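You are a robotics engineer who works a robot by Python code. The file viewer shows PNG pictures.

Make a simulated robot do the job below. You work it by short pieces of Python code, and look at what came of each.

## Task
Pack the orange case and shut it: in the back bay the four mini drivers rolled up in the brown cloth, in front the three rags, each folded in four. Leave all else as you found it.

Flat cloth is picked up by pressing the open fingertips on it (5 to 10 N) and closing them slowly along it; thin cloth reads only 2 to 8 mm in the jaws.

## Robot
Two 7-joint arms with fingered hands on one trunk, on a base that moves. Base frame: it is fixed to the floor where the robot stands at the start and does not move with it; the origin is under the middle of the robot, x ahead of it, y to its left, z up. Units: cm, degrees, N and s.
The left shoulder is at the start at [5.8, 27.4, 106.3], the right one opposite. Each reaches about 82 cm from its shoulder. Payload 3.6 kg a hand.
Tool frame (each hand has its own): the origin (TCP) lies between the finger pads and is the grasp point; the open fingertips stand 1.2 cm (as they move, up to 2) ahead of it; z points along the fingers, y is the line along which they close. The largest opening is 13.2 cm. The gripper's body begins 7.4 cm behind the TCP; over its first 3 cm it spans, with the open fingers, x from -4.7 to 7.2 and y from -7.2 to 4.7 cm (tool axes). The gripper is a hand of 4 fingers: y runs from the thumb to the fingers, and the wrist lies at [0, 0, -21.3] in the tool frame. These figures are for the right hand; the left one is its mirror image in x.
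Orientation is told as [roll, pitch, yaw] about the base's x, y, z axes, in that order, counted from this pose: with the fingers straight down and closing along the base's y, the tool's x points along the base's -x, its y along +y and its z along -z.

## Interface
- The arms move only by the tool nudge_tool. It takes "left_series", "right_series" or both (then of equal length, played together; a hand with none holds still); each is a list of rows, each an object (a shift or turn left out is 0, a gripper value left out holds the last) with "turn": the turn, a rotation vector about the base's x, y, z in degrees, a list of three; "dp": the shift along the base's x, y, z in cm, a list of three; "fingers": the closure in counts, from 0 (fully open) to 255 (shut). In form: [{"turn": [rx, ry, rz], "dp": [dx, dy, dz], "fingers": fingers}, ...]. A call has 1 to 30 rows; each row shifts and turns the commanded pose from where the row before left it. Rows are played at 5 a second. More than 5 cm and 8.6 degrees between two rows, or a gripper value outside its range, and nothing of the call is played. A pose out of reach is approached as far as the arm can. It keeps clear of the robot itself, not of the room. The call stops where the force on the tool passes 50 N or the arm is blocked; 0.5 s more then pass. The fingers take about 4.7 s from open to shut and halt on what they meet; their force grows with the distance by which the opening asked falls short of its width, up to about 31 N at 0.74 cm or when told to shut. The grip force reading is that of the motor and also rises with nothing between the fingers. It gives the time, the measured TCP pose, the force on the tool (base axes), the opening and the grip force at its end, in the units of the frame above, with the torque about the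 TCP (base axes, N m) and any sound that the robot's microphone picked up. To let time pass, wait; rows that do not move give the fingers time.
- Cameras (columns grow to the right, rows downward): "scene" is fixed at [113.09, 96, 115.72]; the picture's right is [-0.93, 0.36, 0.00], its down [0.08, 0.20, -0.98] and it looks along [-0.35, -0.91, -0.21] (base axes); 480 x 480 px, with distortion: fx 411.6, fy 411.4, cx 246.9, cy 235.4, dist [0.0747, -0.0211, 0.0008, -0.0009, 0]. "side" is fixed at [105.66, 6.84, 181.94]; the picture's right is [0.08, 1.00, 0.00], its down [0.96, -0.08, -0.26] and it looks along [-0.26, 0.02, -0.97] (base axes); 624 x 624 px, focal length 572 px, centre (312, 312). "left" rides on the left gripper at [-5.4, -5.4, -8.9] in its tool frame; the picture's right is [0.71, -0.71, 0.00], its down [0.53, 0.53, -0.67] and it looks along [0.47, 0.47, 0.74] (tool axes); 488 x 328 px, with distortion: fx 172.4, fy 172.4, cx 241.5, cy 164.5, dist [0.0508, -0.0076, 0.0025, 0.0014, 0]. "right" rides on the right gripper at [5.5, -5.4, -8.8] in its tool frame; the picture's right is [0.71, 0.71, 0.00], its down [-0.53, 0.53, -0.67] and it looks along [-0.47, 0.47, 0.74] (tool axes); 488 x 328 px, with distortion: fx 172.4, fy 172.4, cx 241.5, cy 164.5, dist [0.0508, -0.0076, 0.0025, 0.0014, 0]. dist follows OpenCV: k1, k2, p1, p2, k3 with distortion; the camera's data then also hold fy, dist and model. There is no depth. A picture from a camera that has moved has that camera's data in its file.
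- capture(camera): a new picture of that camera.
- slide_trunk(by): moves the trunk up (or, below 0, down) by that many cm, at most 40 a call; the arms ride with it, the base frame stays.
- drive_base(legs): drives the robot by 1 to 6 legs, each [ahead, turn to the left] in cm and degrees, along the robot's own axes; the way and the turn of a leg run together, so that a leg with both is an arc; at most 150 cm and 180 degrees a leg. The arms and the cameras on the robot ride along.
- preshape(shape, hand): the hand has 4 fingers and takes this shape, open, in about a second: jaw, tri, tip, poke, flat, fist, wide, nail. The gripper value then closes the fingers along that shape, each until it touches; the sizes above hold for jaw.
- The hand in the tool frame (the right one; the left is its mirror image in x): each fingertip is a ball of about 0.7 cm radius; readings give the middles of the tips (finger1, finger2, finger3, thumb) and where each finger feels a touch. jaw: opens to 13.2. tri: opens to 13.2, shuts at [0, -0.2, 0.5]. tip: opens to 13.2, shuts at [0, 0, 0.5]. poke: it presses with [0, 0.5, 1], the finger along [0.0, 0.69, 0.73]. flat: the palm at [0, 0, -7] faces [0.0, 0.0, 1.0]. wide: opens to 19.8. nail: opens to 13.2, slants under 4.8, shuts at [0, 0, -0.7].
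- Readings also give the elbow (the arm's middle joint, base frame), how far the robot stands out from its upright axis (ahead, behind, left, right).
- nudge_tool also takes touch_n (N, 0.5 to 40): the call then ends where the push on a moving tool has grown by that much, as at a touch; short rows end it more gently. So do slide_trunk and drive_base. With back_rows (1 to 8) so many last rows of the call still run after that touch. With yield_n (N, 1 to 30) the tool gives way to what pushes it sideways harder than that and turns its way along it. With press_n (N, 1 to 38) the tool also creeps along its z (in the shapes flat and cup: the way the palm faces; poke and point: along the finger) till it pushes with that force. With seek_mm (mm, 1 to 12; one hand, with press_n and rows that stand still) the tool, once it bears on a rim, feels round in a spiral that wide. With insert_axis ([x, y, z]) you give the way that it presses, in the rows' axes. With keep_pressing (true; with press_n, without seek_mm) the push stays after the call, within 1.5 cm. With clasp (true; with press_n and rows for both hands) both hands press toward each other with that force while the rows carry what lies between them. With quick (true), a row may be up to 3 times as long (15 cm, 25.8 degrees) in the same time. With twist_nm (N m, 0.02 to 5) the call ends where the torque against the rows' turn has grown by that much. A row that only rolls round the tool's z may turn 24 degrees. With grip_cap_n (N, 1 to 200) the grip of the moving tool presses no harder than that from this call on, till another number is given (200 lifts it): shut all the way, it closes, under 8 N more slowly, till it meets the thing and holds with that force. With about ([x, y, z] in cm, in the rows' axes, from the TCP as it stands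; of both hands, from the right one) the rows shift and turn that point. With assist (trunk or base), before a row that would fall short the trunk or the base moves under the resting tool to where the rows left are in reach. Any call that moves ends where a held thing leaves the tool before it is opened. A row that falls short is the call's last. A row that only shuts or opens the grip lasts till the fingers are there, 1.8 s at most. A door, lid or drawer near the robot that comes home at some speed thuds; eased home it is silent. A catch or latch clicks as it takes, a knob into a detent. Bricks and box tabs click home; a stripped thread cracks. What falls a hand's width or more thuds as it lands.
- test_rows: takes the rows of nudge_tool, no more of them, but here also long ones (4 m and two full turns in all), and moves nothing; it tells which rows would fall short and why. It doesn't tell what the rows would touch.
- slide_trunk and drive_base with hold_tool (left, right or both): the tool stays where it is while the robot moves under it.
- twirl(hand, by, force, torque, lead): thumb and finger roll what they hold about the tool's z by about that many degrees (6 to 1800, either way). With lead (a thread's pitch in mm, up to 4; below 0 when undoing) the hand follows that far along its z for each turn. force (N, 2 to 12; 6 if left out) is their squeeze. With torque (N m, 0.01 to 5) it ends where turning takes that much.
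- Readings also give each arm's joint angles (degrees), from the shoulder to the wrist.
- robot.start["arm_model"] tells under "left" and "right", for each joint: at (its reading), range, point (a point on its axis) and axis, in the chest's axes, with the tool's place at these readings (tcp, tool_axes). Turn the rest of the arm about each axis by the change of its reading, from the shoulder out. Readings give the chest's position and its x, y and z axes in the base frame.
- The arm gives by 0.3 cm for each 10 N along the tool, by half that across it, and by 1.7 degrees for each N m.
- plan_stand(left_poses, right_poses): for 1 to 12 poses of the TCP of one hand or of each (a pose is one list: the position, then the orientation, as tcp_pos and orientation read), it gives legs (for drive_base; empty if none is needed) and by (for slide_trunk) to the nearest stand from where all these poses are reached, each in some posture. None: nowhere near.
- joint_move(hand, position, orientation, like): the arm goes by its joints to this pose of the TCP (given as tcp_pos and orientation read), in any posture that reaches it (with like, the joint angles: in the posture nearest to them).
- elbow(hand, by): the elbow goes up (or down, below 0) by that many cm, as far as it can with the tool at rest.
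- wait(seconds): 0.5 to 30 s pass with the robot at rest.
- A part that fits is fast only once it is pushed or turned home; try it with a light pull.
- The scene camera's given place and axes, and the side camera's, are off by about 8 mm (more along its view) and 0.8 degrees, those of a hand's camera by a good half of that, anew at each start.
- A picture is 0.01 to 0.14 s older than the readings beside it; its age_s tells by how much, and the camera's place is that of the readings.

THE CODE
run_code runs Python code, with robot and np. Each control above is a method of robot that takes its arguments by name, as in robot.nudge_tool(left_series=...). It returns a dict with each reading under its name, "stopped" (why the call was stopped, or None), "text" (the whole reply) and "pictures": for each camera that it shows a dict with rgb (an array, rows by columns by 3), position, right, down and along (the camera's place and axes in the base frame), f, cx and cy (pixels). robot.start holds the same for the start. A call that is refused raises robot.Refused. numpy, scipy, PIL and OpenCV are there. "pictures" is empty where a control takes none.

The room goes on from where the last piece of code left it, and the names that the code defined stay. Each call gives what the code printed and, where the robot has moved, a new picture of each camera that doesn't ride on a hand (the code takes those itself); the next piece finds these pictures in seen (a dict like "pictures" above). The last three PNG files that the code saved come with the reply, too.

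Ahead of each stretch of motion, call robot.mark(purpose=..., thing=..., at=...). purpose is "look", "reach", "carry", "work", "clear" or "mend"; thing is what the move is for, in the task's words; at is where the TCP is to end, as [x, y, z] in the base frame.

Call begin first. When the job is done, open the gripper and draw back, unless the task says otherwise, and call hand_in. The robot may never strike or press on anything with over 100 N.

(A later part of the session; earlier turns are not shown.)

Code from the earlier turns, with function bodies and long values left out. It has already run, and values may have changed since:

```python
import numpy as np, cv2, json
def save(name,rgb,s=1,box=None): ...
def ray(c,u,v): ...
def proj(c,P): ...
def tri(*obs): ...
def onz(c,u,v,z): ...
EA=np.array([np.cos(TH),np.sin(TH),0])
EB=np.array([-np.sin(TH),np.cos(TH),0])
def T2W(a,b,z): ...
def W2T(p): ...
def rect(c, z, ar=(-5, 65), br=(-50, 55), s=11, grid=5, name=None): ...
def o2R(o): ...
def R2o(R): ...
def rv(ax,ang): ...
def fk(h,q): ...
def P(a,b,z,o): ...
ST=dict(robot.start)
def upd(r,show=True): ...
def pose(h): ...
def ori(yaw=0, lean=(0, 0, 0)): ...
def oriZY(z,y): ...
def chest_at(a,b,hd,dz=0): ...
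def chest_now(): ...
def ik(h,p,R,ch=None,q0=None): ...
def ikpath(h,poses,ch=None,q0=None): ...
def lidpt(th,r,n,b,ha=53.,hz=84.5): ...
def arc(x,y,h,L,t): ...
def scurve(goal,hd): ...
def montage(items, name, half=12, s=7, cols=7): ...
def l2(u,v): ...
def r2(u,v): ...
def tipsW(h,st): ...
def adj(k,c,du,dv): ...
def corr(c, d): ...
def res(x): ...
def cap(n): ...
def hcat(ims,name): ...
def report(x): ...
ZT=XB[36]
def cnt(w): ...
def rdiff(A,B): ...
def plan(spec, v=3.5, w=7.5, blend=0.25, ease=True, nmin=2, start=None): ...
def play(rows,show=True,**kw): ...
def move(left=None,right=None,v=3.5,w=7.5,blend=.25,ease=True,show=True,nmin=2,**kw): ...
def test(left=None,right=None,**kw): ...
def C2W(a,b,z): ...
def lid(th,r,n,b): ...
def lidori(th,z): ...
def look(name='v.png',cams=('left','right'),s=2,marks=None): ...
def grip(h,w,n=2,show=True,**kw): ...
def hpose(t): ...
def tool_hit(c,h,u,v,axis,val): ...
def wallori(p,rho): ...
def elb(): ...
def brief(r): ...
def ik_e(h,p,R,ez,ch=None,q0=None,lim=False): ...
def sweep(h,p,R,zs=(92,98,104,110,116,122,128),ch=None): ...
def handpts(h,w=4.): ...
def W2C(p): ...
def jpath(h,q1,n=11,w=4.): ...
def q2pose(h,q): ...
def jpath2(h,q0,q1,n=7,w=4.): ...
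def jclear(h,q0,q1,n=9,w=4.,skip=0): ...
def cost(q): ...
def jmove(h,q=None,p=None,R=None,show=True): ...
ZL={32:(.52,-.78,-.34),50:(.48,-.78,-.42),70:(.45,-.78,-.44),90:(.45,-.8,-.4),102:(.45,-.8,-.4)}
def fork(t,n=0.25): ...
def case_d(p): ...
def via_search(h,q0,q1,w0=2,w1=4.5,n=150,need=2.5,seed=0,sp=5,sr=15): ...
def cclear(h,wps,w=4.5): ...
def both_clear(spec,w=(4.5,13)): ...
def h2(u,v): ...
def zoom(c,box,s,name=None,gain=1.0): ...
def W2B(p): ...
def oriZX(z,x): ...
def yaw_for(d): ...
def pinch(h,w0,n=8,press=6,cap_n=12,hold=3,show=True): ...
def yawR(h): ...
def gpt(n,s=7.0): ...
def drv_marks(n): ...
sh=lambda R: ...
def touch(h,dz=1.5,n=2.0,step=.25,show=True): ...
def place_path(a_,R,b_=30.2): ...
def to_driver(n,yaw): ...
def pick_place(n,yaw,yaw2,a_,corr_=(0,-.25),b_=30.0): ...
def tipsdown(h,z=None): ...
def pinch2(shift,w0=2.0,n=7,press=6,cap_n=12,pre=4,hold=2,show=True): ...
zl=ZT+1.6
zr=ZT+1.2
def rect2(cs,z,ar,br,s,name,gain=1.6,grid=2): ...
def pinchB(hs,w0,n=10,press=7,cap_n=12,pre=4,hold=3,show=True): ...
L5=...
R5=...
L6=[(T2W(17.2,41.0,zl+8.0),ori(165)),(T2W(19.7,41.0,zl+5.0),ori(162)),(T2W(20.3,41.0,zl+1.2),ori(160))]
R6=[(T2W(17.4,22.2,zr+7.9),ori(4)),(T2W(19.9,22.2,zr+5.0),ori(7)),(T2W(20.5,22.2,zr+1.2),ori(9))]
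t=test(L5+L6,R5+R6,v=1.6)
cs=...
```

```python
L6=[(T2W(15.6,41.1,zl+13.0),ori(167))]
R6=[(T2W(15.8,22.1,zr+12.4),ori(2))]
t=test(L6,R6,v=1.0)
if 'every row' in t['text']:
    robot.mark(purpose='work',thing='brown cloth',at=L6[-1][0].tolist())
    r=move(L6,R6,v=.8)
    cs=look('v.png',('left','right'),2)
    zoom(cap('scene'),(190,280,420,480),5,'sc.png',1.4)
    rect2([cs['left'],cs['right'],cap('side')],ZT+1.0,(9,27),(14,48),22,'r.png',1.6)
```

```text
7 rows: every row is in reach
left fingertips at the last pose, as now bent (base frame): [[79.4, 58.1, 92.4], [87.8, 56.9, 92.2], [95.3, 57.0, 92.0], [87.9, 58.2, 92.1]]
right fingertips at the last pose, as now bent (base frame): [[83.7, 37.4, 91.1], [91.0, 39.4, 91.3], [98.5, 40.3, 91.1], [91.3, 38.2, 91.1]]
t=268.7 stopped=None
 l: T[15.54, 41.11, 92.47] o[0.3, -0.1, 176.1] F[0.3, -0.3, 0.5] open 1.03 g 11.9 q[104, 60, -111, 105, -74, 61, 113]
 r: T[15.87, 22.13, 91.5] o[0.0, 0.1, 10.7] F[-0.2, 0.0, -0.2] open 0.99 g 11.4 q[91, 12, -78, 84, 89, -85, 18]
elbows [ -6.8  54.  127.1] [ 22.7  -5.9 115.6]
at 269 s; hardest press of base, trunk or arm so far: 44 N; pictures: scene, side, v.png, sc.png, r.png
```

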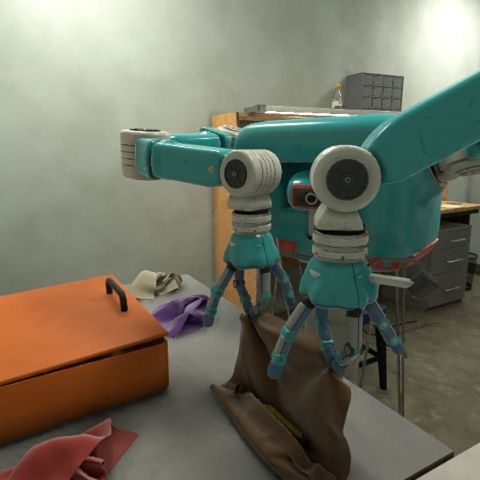

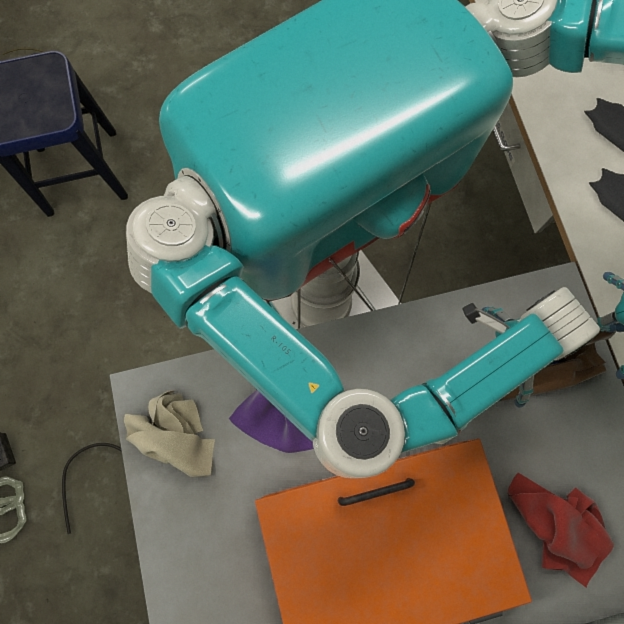

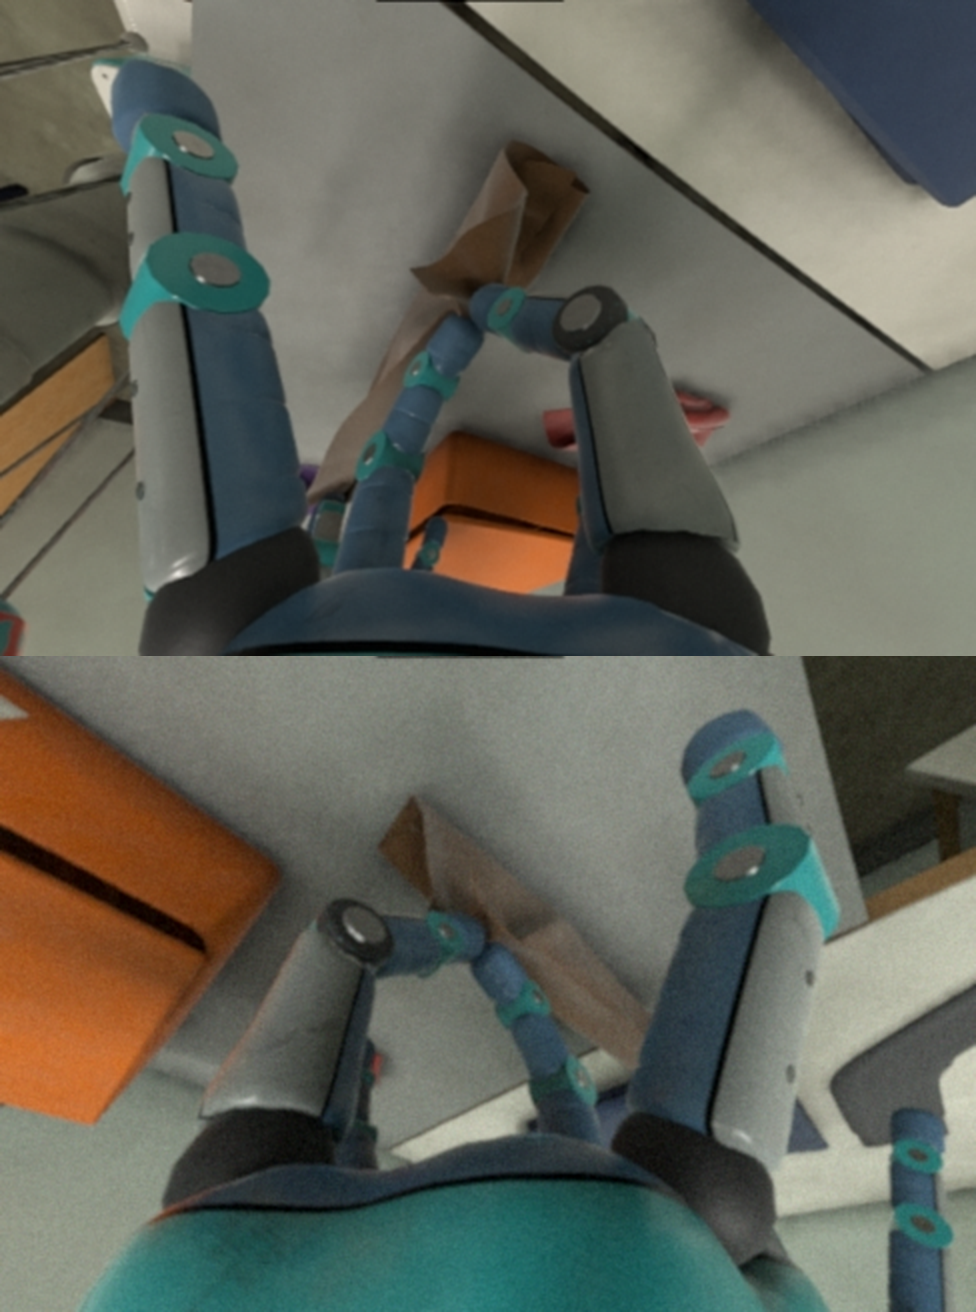

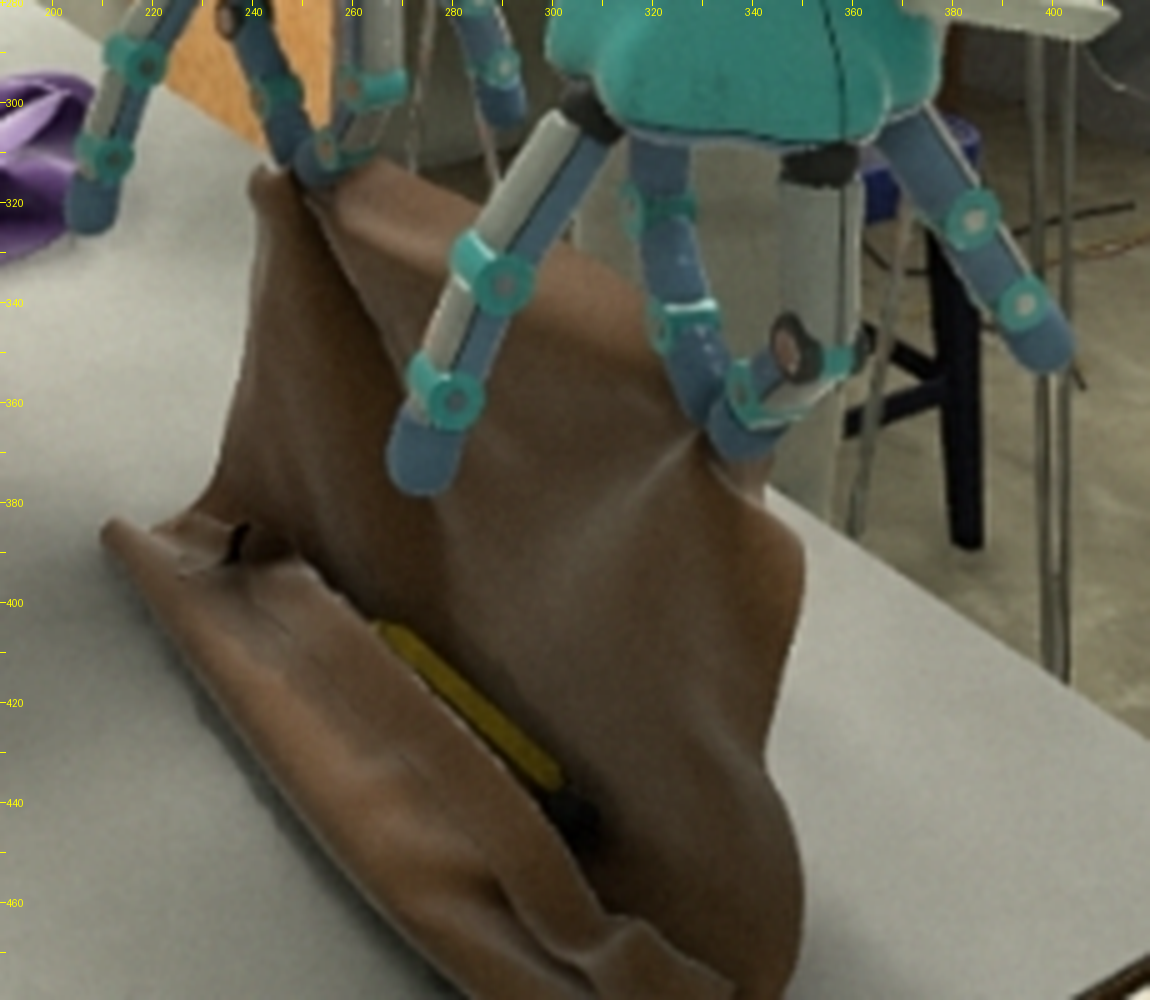

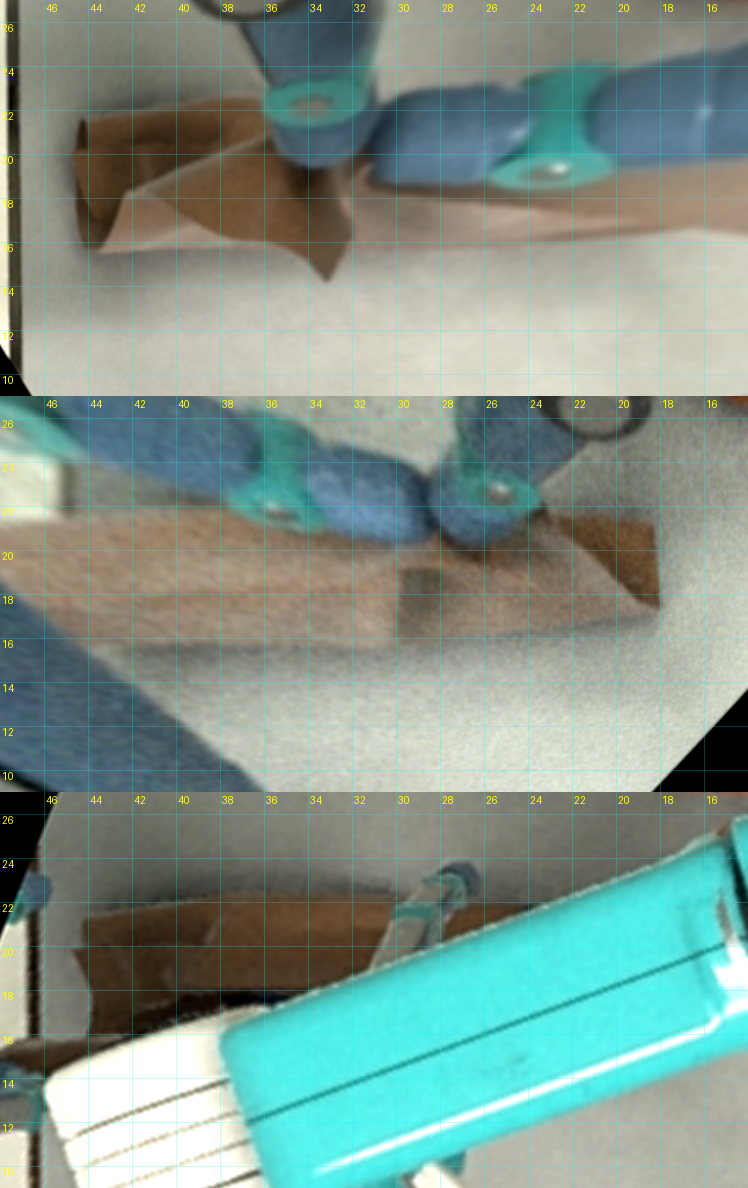

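```python
L7=[(T2W(22.0,41.3,zl+11.0),ori(165)),(T2W(25.9,41.4,zl+7.0),ori(162)),(T2W(26.6,41.4,zl+3.4),ori(160)),(T2W(24.9,41.4,zl+0.7),ori(160))]
R7=[(T2W(21.8,22.0,zr+10.6),ori(4)),(T2W(25.5,21.9,zr+6.8),ori(7)),(T2W(26.2,21.9,zr+3.3),ori(9)),(T2W(24.7,21.9,zr+0.7),ori(9))]
t=test(L7,R7,v=1.5);both_clear({'left':L7,'right':R7},(1,1))
if 'every row' in t['text']:
    robot.mark(purpose='work',thing='brown cloth',at=L7[-1][0].tolist())
    r=move(L7,R7,v=1.4)
    cs=look('v.png',('left','right'),2)
    zoom(cap('scene'),(150,280,420,480),4.4,'sc.png',1.4)
    rect2([cs['left'],cs['right'],cap('side')],ZT+1.0,(12,30),(14,48),22,'r.png',1.6)
```

```text
15 rows: every row is in reach
left fingertips at the last pose, as now bent (base frame): [[88.7, 60.9, 80.1], [96.9, 58.7, 79.9], [104.4, 57.9, 79.7], [97.2, 60.0, 79.8]]
right fingertips at the last pose, as now bent (base frame): [[92.7, 37.6, 79.4], [99.7, 40.5, 79.5], [107.0, 42.4, 79.4], [100.1, 39.4, 79.4]]
min hands, caseL, caseR, tableL, tableR [ 8.1 21.2  1.7  1.1  0.7]
t=272.4 stopped=None
 l: T[24.92, 41.43, 80.17] o[-0.2, -0.1, 169.3] F[0.5, -0.2, 0.5] open 0.99 g 12.0 q[88, 38, -108, 71, -74, 58, 94]
 r: T[24.67, 21.88, 79.73] o[0.1, 0.0, 18.3] F[-0.1, 0.4, 0.1] open 0.99 g 12.1 q[81, 8, -84, 61, 83, -75, -9]
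elbows [  1.1  48.6 116.5] [ 21.6  -6.  108.9]
at 273 s; hardest press of base, trunk or arm so far: 44 N; pictures: scene, side, v.png, sc.png, r.png
```

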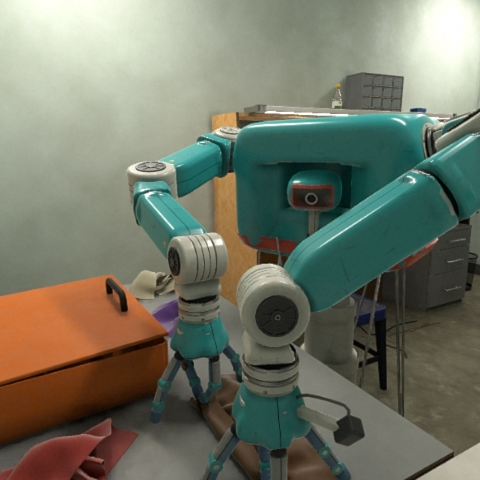

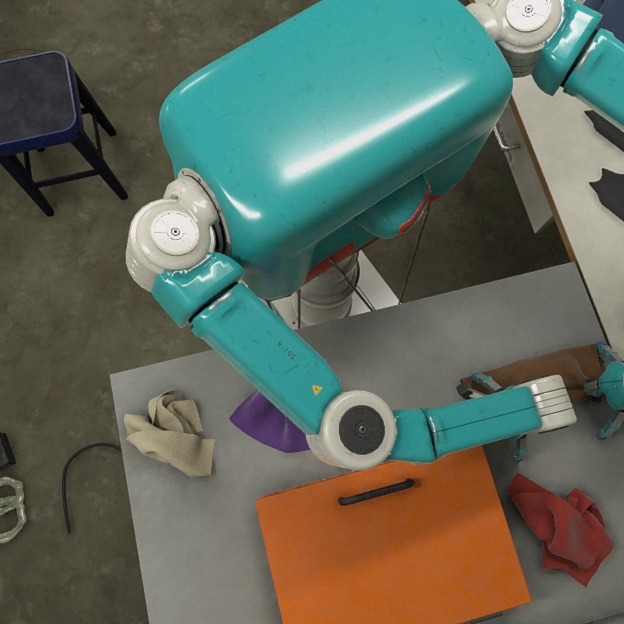

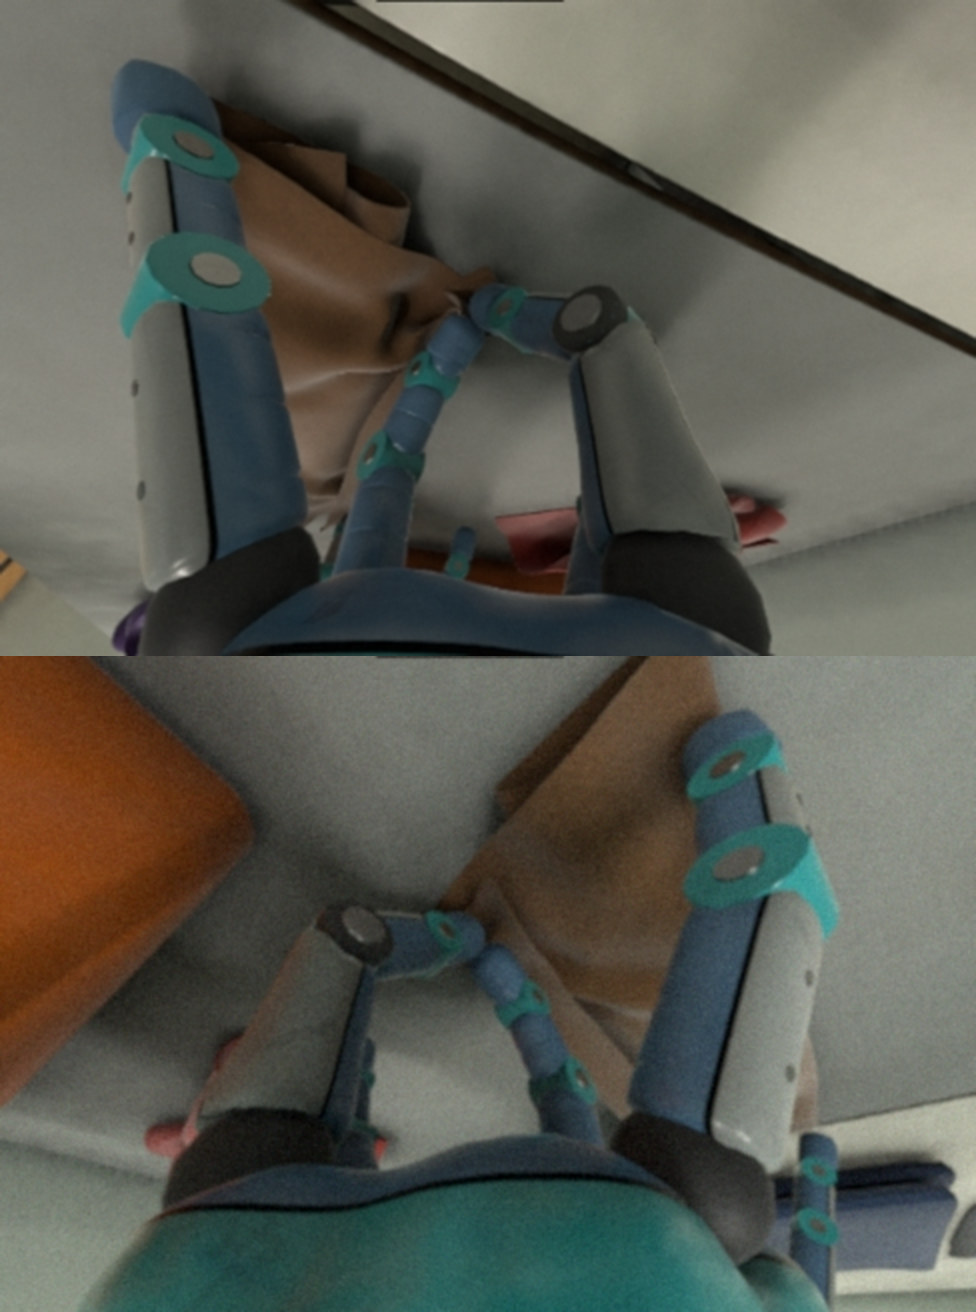

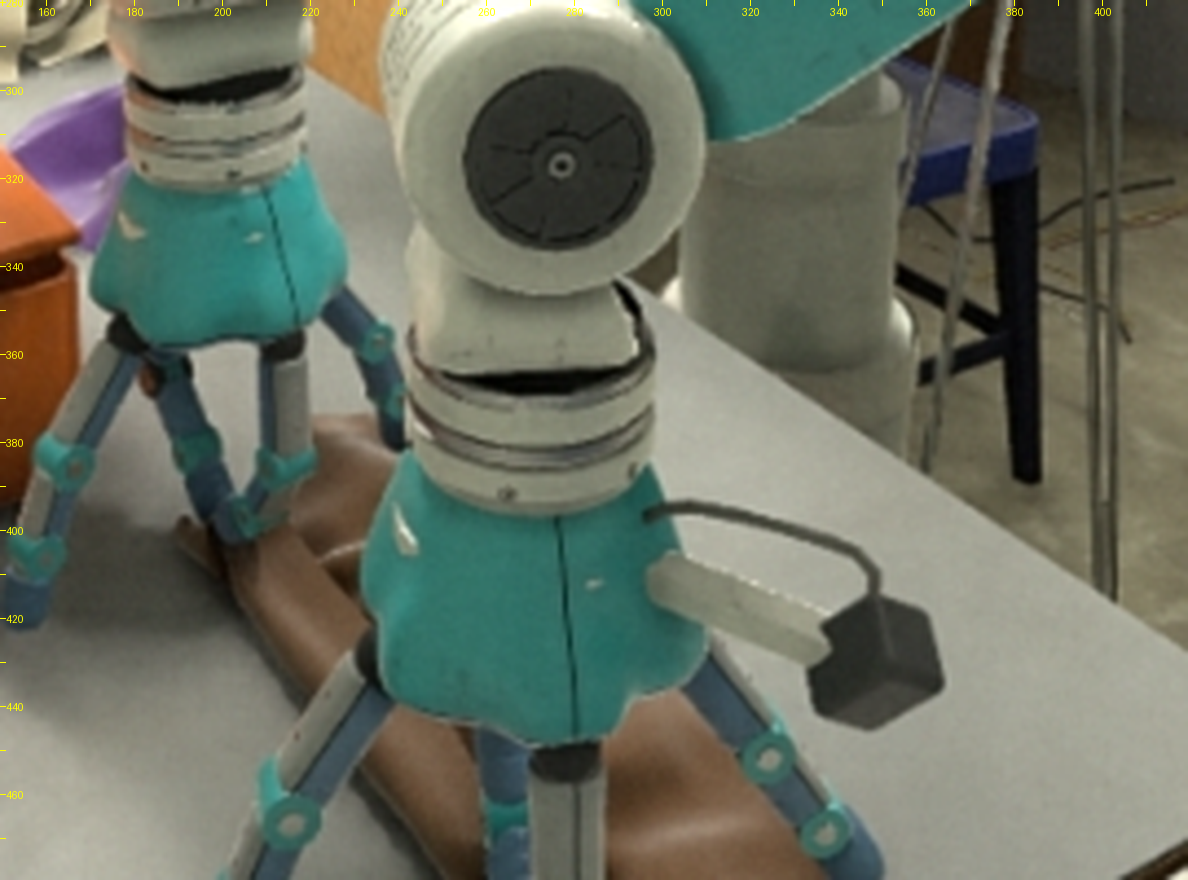

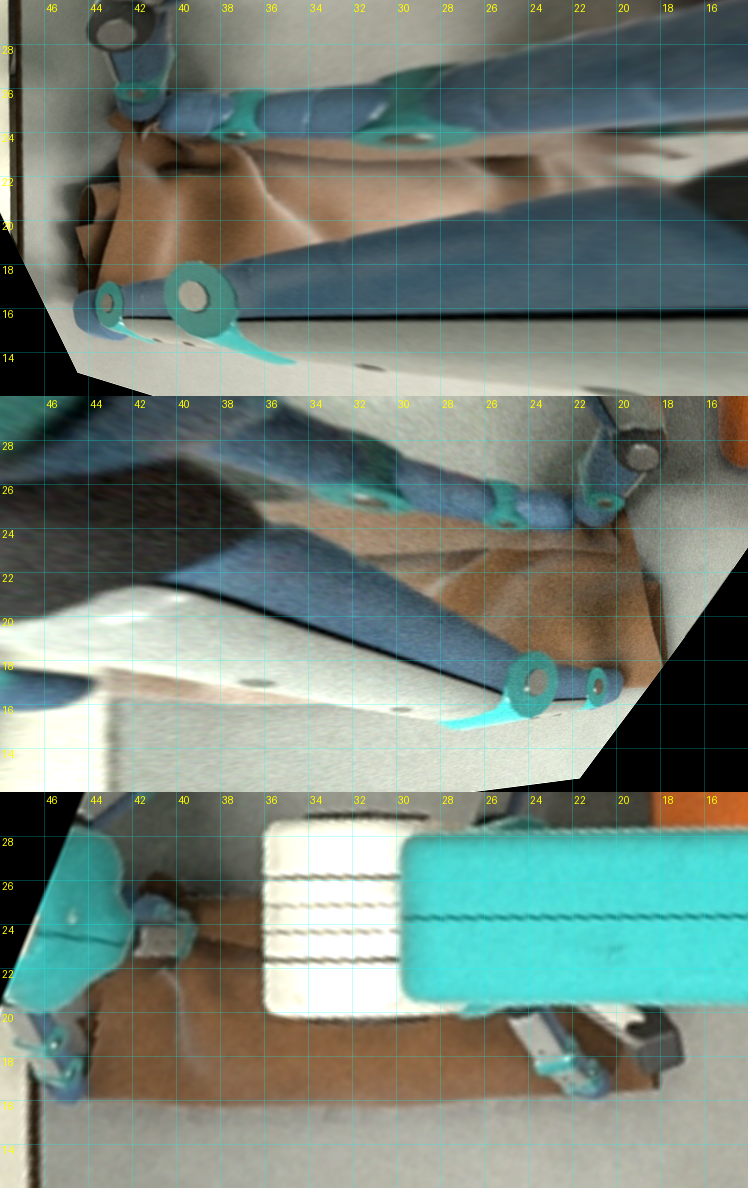

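```python
L8=[(T2W(25.6,41.8,zl+3.5),ori(160)),(T2W(24.0,41.5,101),ori(160))]
R8=[(T2W(25.4,21.8,zr+3.5),ori(9)),(T2W(25.0,20.0,99),ori(-30))]
t=test(L8,R8);both_clear({'left':L8,'right':R8},(3,3))
```

```text
9 rows: every row is in reach
left fingertips at the last pose, as now bent (base frame): [[87.8, 60.9, 101.0], [96.0, 58.8, 100.8], [103.5, 57.8, 100.6], [96.3, 60.0, 100.7]]
right fingertips at the last pose, as now bent (base frame): [[93.4, 40.9, 98.7], [100.7, 38.7, 98.8], [107.5, 35.5, 98.6], [100.2, 37.5, 98.7]]
min hands, caseL, caseR, tableL, tableR [ 8.6 21.3  1.5  1.8  1.3]
at 273 s; hardest press of base, trunk or arm so far: 44 N; pictures: scene, side
```

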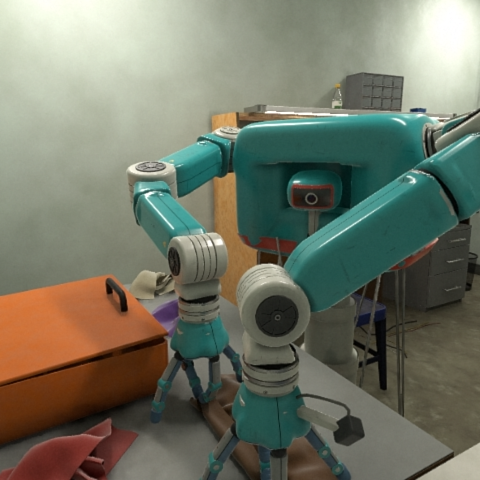

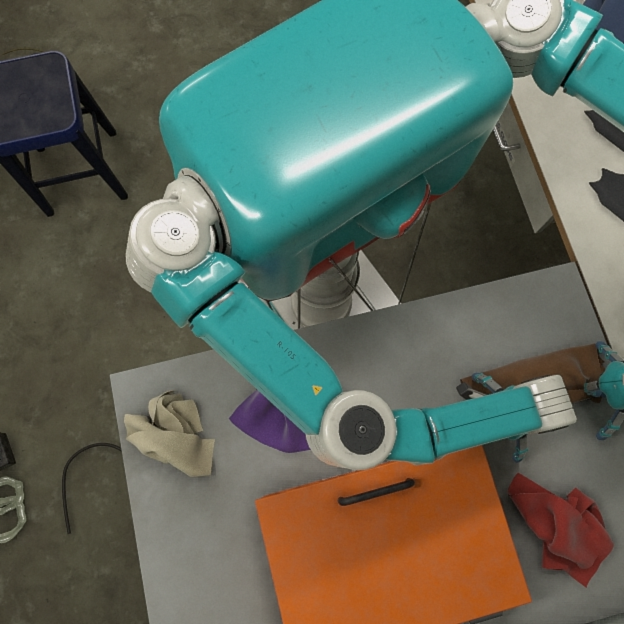

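```python
L8=[(T2W(25.6,41.8,zl+3.5),ori(160)),(T2W(25.0,41.7,90),ori(155)),(T2W(23.0,41.5,100),ori(145))]
R8=[(T2W(25.4,21.9,zr+3.5),ori(9)),(T2W(24.8,21.9,90),ori(2)),(T2W(25.0,18.0,98),ori(-35))]
t=test(L8,R8);both_clear({'left':L8,'right':R8},(3,3))
if 'every row' in t['text']:
    robot.mark(purpose='clear',thing='brown cloth',at=L8[-1][0].tolist())
    dl=(.2*EA+.08*EB).tolist();dr=(.2*EA).tolist()
    r=upd(robot.nudge_tool(left_series=[{'fingers':cnt(3.0)},{'dp':[0,0,0]},{'dp':dl},{'dp':dl}],right_series=[{'fingers':cnt(3.0)},{'dp':[0,0,0]},{'dp':dr},{'dp':dr}]))
    r=move(L8,R8,v=2.6)
    cs=look('v.png',('left','right'),2)
    zoom(cap('scene'),(150,330,420,480),4.4,'sc.png',1.4)
    rect2([cs['left'],cs['right'],cap('side')],ZT+1.0,(12,30),(14,48),22,'r.png',1.6)
print(ZL)
```

```text
10 rows: every row is in reach
left fingertips at the last pose, as now bent (base frame): [[87.5, 62.9, 99.9], [94.9, 58.7, 99.8], [101.9, 55.8, 99.6], [95.4, 59.7, 99.7]]
right fingertips at the last pose, as now bent (base frame): [[93.9, 39.5, 97.7], [101.0, 36.7, 97.8], [107.5, 33.0, 97.6], [100.5, 35.6, 97.7]]
min hands, caseL, caseR, tableL, tableR [ 8.6 21.3  1.6  1.9  1.5]
t=274.9 stopped=None
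 l: T[25.32, 41.56, 80.09] o[-0.1, -0.1, 169.3] F[-0.1, 0.0, 0.4] open 2.97 g 0.1 q[87, 38, -108, 69, -74, 58, 93]
 r: T[25.08, 21.9, 79.73] o[0.2, 0.0, 18.3] F[-0.2, 0.2, 0.0] open 3.01 g 0.1 q[81, 8, -84, 60, 83, -75, -10]
elbows [  1.3  48.4 116.2] [ 21.5  -5.9 108.9]
t=277.6 stopped=None
 l: T[22.99, 41.52, 100.03] o[-0.2, 0.1, 154.2] F[0.2, 0.1, 0.2] open 2.97 g 0.1 q[106, 53, -102, 85, -67, 75, 81]
 r: T[24.96, 17.97, 98.07] o[-0.2, -0.3, -25.9] F[-0.2, 0.1, -0.1] open 3.01 g 0.0 q[94, 24, -73, 81, 93, -91, 41]
elbows [ -3.8  51.1 127.9] [ 25.1 -10.9 119. ]
{32: (0.52, -0.78, -0.34), 50: (0.48, -0.78, -0.42), 70: (0.45, -0.78, -0.44), 90: (0.45, -0.8, -0.4), 102: (0.45, -0.8, -0.4)}
at 278 s; hardest press of base, trunk or arm so far: 44 N; pictures: scene, side, v.png, sc.png, r.png
```

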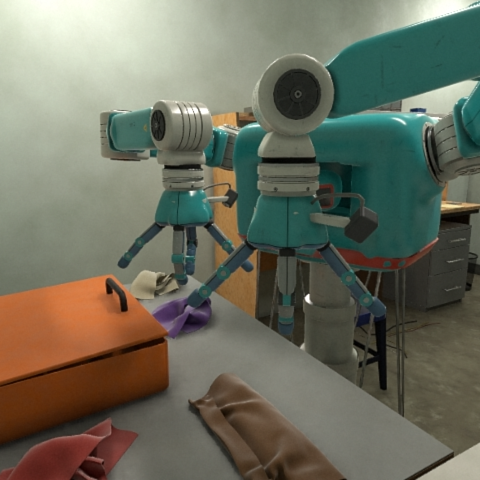

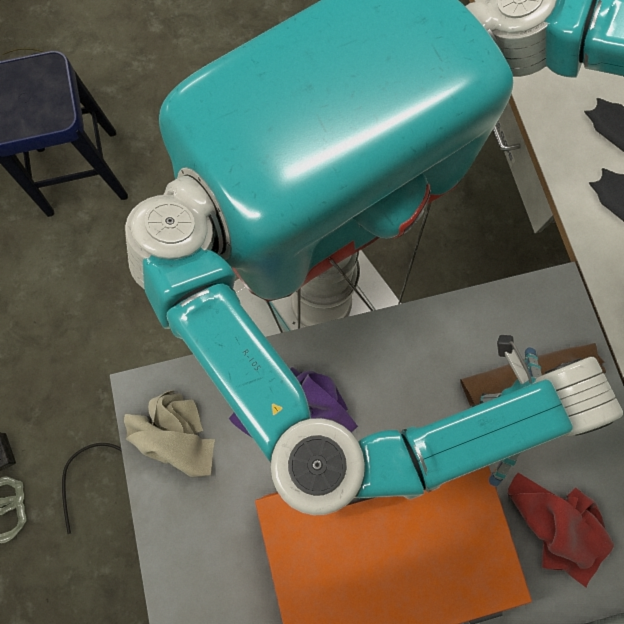

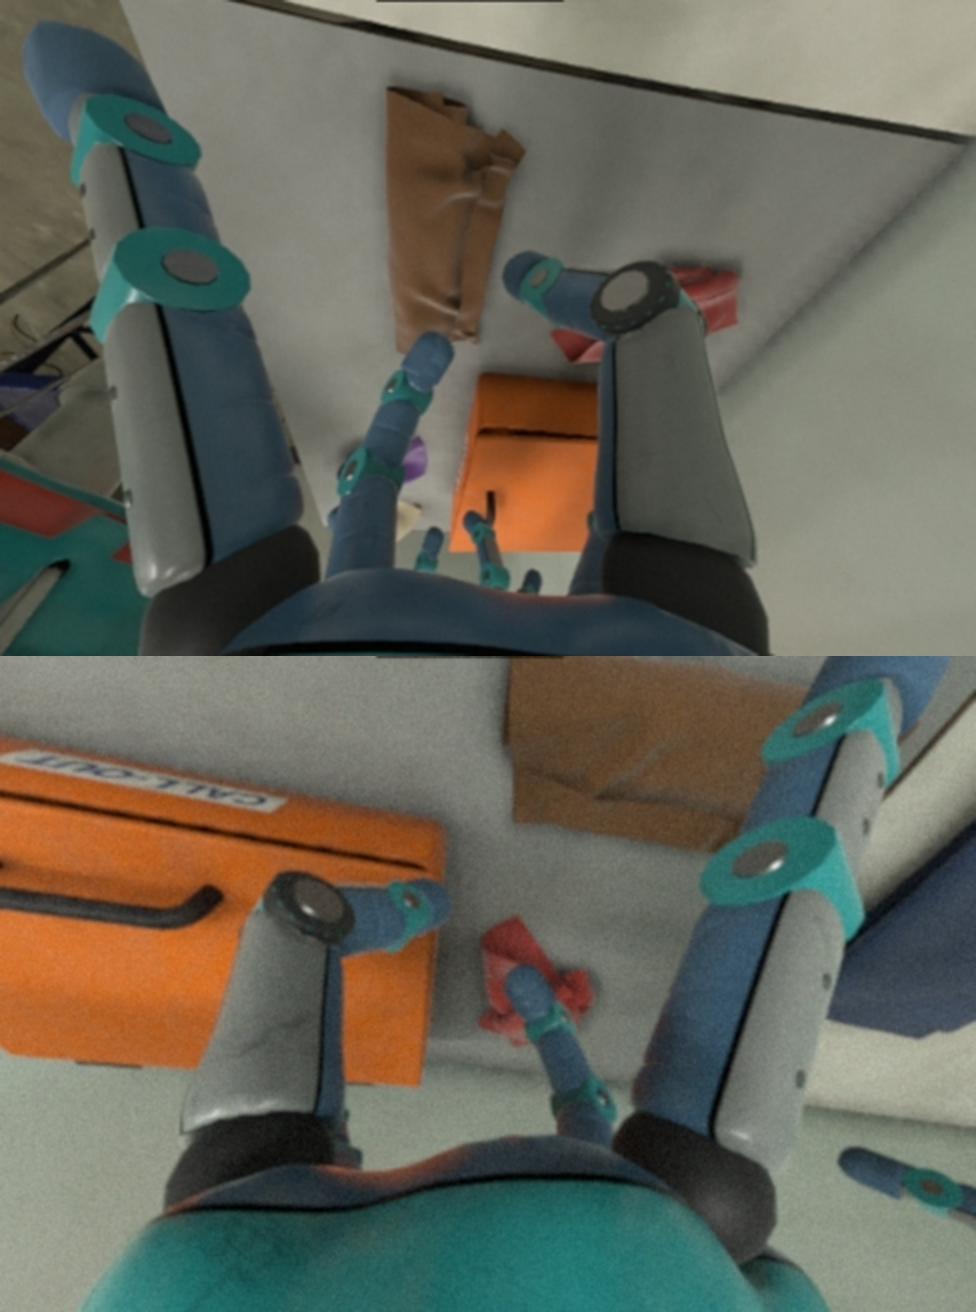

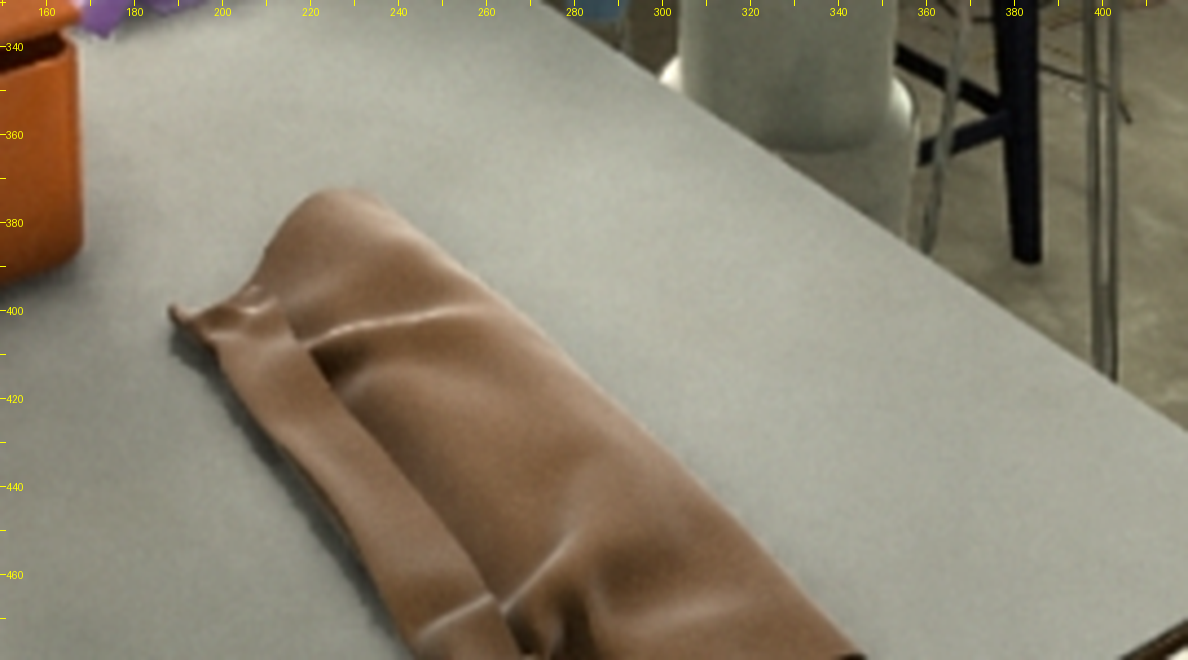

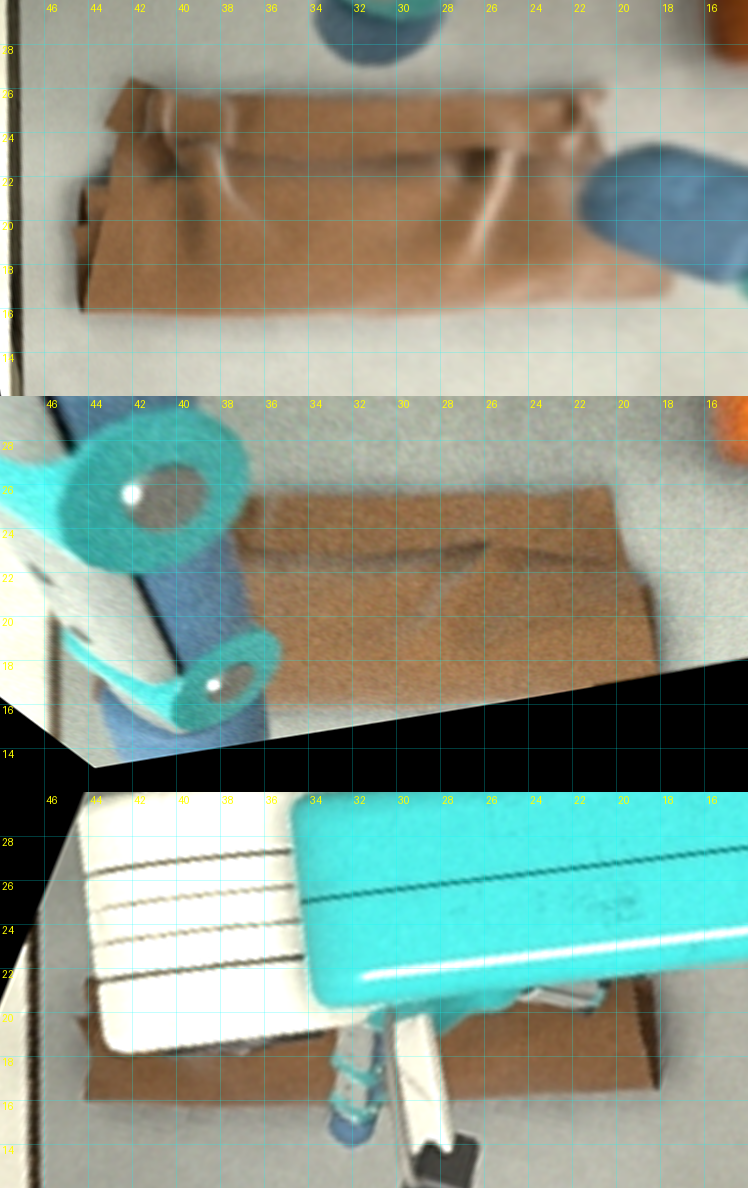

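```python
print({k:ST[k] for k in ST if 'chest' in k or 'base' in k or 'stand' in k})
print([x.round(2) for x in chest_now()],[x.round(2) for x in chest_at(-18.5,1.8,20.8,11)])
Rflip=np.diag([-1.,-1,1])
for hd,b in((-5.4,4.8),(-15,5.9),(-20,6.4)):
    ch=chest_at(-18.3,b,hd,11);print('hd',hd)
    ikpath('right',[hpose(2),hpose(32)],ch,[94,24,-73,81,93,-91,90])
    ikpath('left',[fork(t) for t in(32,60,80,100)],ch,[44,78,-53,128,-135,15,-119])
    ikpath('left',[(fork(t)[0],fork(t)[1]@Rflip) for t in(32,60,80,100)],ch,[80,60,-90,110,-70,30,30])
```

```text
{'stands out': [59.0, 25.0, 49.0, 35.0], 'chest position': [61.23, 14.03, 114.98], 'chest axes': [[0.866, 0.4992, -0.029], [-0.4994, 0.8664, 0.0], [0.0251, 0.0145, 0.9996]], 'hardest press of base, trunk or arm so far': '44 N'}
[array([ 61.23,  14.03, 114.98]), array([[ 0.87, -0.5 ,  0.03],
       [ 0.5 ,  0.87,  0.01],
       [-0.03,  0.  ,  1.  ]])] [array([ 62.05,  14.35, 114.78]), array([[ 0.86, -0.5 ,  0.07],
       [ 0.5 ,  0.87,  0.04],
       [-0.09,  0.  ,  1.  ]])]
hd -5.4
r [31.1 -2.5 90.2] err 0.0 0.0 [ 89  24 -77  76  88 -85  63] elbow [ 16. -27. 114.]
r [ 36.3  -2.4 100.4] err 0.0 0.0 [ 99  20 -72  57  94 -94  51] elbow [ 16. -23. 120.]
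l [33.7 13.4 98.3] err 0.0 0.0 [  48   66  -52  122 -141   23 -118] elbow [  9.  56. 107.]
l [ 41.5  13.5 105.7] err 0.0 0.0 [  60   60  -44  104  -97   36 -133] elbow [ 13.  52. 110.]
l [ 48.8  13.6 108.3] err 0.0 0.0 [  67   51  -41   82  -84   44 -135] elbow [ 17.  47. 110.]
l [ 56.6  13.8 108.2] err 0.0 0.0 [  75   39  -37   51  -75   51 -138] elbow [ 20.  40. 111.]
l [33.7 13.4 98.3] err 0.0 0.0 [  41   61  -44  122 -133   27   50] elbow [  8.  55. 104.]
l [ 41.5  13.5 105.7] err 0.0 0.0 [  56   57  -38  104 -100   42   46] elbow [ 13.  51. 107.]
l [ 48.8  13.6 108.3] err 0.0 0.0 [ 64  48 -35  82 -88  48  45] elbow [ 17.  47. 108.]
l [ 56.6  13.8 108.2] err 0.0 0.0 [ 73  37 -32  51 -80  53  43] elbow [ 20.  40. 110.]
hd -15
r [31.1 -2.5 90.2] err 0.0 0.0 [ 93  11 -77  61  88 -85  52] elbow [ 12. -24. 114.]
r [ 36.3  -2.4 100.4] err 0.0 0.0 [106   1 -72  30  93 -94  34] elbow [ 11. -16. 120.]
l [33.7 13.4 98.3] err 0.0 0.0 [  30   74  -38  131 -150   26 -109] elbow [ 11.  57. 107.]
l [ 41.5  13.5 105.7] err 0.0 0.0 [  46   72  -33  115 -103   36 -123] elbow [ 16.  54. 110.]
l [ 48.8  13.6 108.3] err 0.0 0.0 [  54   64  -32   95  -89   43 -126] elbow [ 19.  50. 109.]
l [ 56.6  13.8 108.2] err 0.0 0.0 [  62   53  -31   71  -81   48 -125] elbow [ 22.  44. 109.]
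l [33.7 13.4 98.3] err 0.0 0.0 [  22   65  -26  131 -138   32   53] elbow [ 10.  56. 102.]
l [ 41.5  13.5 105.7] err 0.0 0.0 [  40   64  -22  114 -106   45   53] elbow [ 16.  52. 106.]
l [ 48.8  13.6 108.3] err 0.0 0.0 [ 50  57 -22  95 -95  50  54] elbow [ 19.  48. 106.]
l [ 56.6  13.8 108.2] err 0.0 0.0 [ 59  49 -21  70 -89  54  55] elbow [ 22.  43. 107.]
hd -20
r [31.1 -2.5 90.2] err 0.0 0.0 [ 95   3 -77  51  89 -85  45] elbow [  9. -21. 114.]
r [ 36.3  -2.4 100.4] err 0.6 1.8 [111 -11 -76  11  99 -92  23] elbow [  8. -12. 120.]
l [33.7 13.4 98.3] err 0.0 0.0 [  18   77  -27  135 -154   27 -105] elbow [ 12.  57. 107.]
l [ 41.5  13.5 105.7] err 0.0 0.0 [  36   78  -24  119 -105   35 -119] elbow [ 17.  54. 111.]
l [ 48.8  13.6 108.3] err 0.0 0.0 [  45   70  -24  101  -91   42 -122] elbow [ 20.  51. 109.]
l [ 56.6  13.8 108.2] err 0.0 0.0 [  54   60  -25   78  -84   48 -121] elbow [ 23.  45. 108.]
l [33.7 13.4 98.3] err 0.0 0.0 [  91   90 -117  136  -38  -31  -28] elbow [ 18.  53. 123.]
l [ 41.5  13.5 105.7] err 0.0 0.0 [ 113   90 -122  121  -17   -5  -12] elbow [ 17.  51. 128.]
l [ 48.8  13.6 108.3] err 0.0 0.0 [ 107   85 -113  102   -5    9   -4] elbow [ 20.  49. 127.]
l [ 56.6  13.8 108.2] err 0.0 0.0 [ 101   75 -109   79    7   21    6] elbow [ 23.  45. 125.]
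at 278 s; hardest press of base, trunk or arm so far: 44 N; pictures: none, as the robot has not moved
```

```python
robot.mark(purpose='reach',thing='orange case lid',at=T2W(25.9,-7.2,98).tolist())
r=upd(robot.drive_base(legs=[[0,-37.0]]))
print({k:ST[k] for k in ST if 'chest' in k or k.startswith('base') or 'stand' in k}); print(r['text'][:600])
cs=look('v.png',('left','right'),2)
rect(cap('side'),ZT+.3,(-8,62),(-48,55),9,5,'top.png')
```

```text
t=281.1 stopped=None
 l: T[38.98, 11.75, 100.01] o[-0.1, 0.1, 116.5] F[0.2, -0.1, 0.5] open 2.97 g 0.1 q[106, 53, -102, 84, -67, 75, 80]
 r: T[26.3, -8.25, 97.99] o[-0.2, -0.3, -63.0] F[0.0, 0.2, -0.2] open 3.01 g 0.2 q[93, 24, -73, 81, 93, -91, 41]
elbows [ 23.5  35.6 127.8] [  8.9 -31.3 119. ]
{'stands out': [59.0, 25.0, 48.0, 36.0], 'chest position': [61.34, 16.97, 114.97], 'chest axes': [[0.9915, -0.1265, -0.0294], [0.1265, 0.992, 0.0], [0.0292, -0.0037, 0.9996]]}
time: 281.1
left_tcp_pos: [115.63, 32.27, 100.01]
left_orientation: [-0.1, 0.1, 116.5]
left_force: [0.2, -0.1, 0.5]
left_wrist_torque: [0.04, 0.03, 0.01]
left_opening: 2.97
left_grasp_force: 0.1
left_shape: tip
left_fingertips: [[-9.22, 0.01, -0.61], [-0.01, 2.18, 0.54], [9.59, 0.02, -0.87], [0.0, -2.14, 0.52]]
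left_joint angles: [105.7, 52.6, -101.7, 84.5, -66.6, 75.0, 80.1]
left_elbow: [96.61, 53.4, 127.79]
right_tcp_pos: [106.27, 10.51, 97.99]
right_orientation: [-0.2, -0.3, -63.0]
right_force: [0.0, 0.2, -0.2]
right_wrist_torque: [-0.03, 0.0, 0.01]
right_opening: 3.01
right_grasp_force: 0.
at 284 s; hardest press of base, trunk or arm so far: 44 N; pictures: scene, side, v.png, top.png
```

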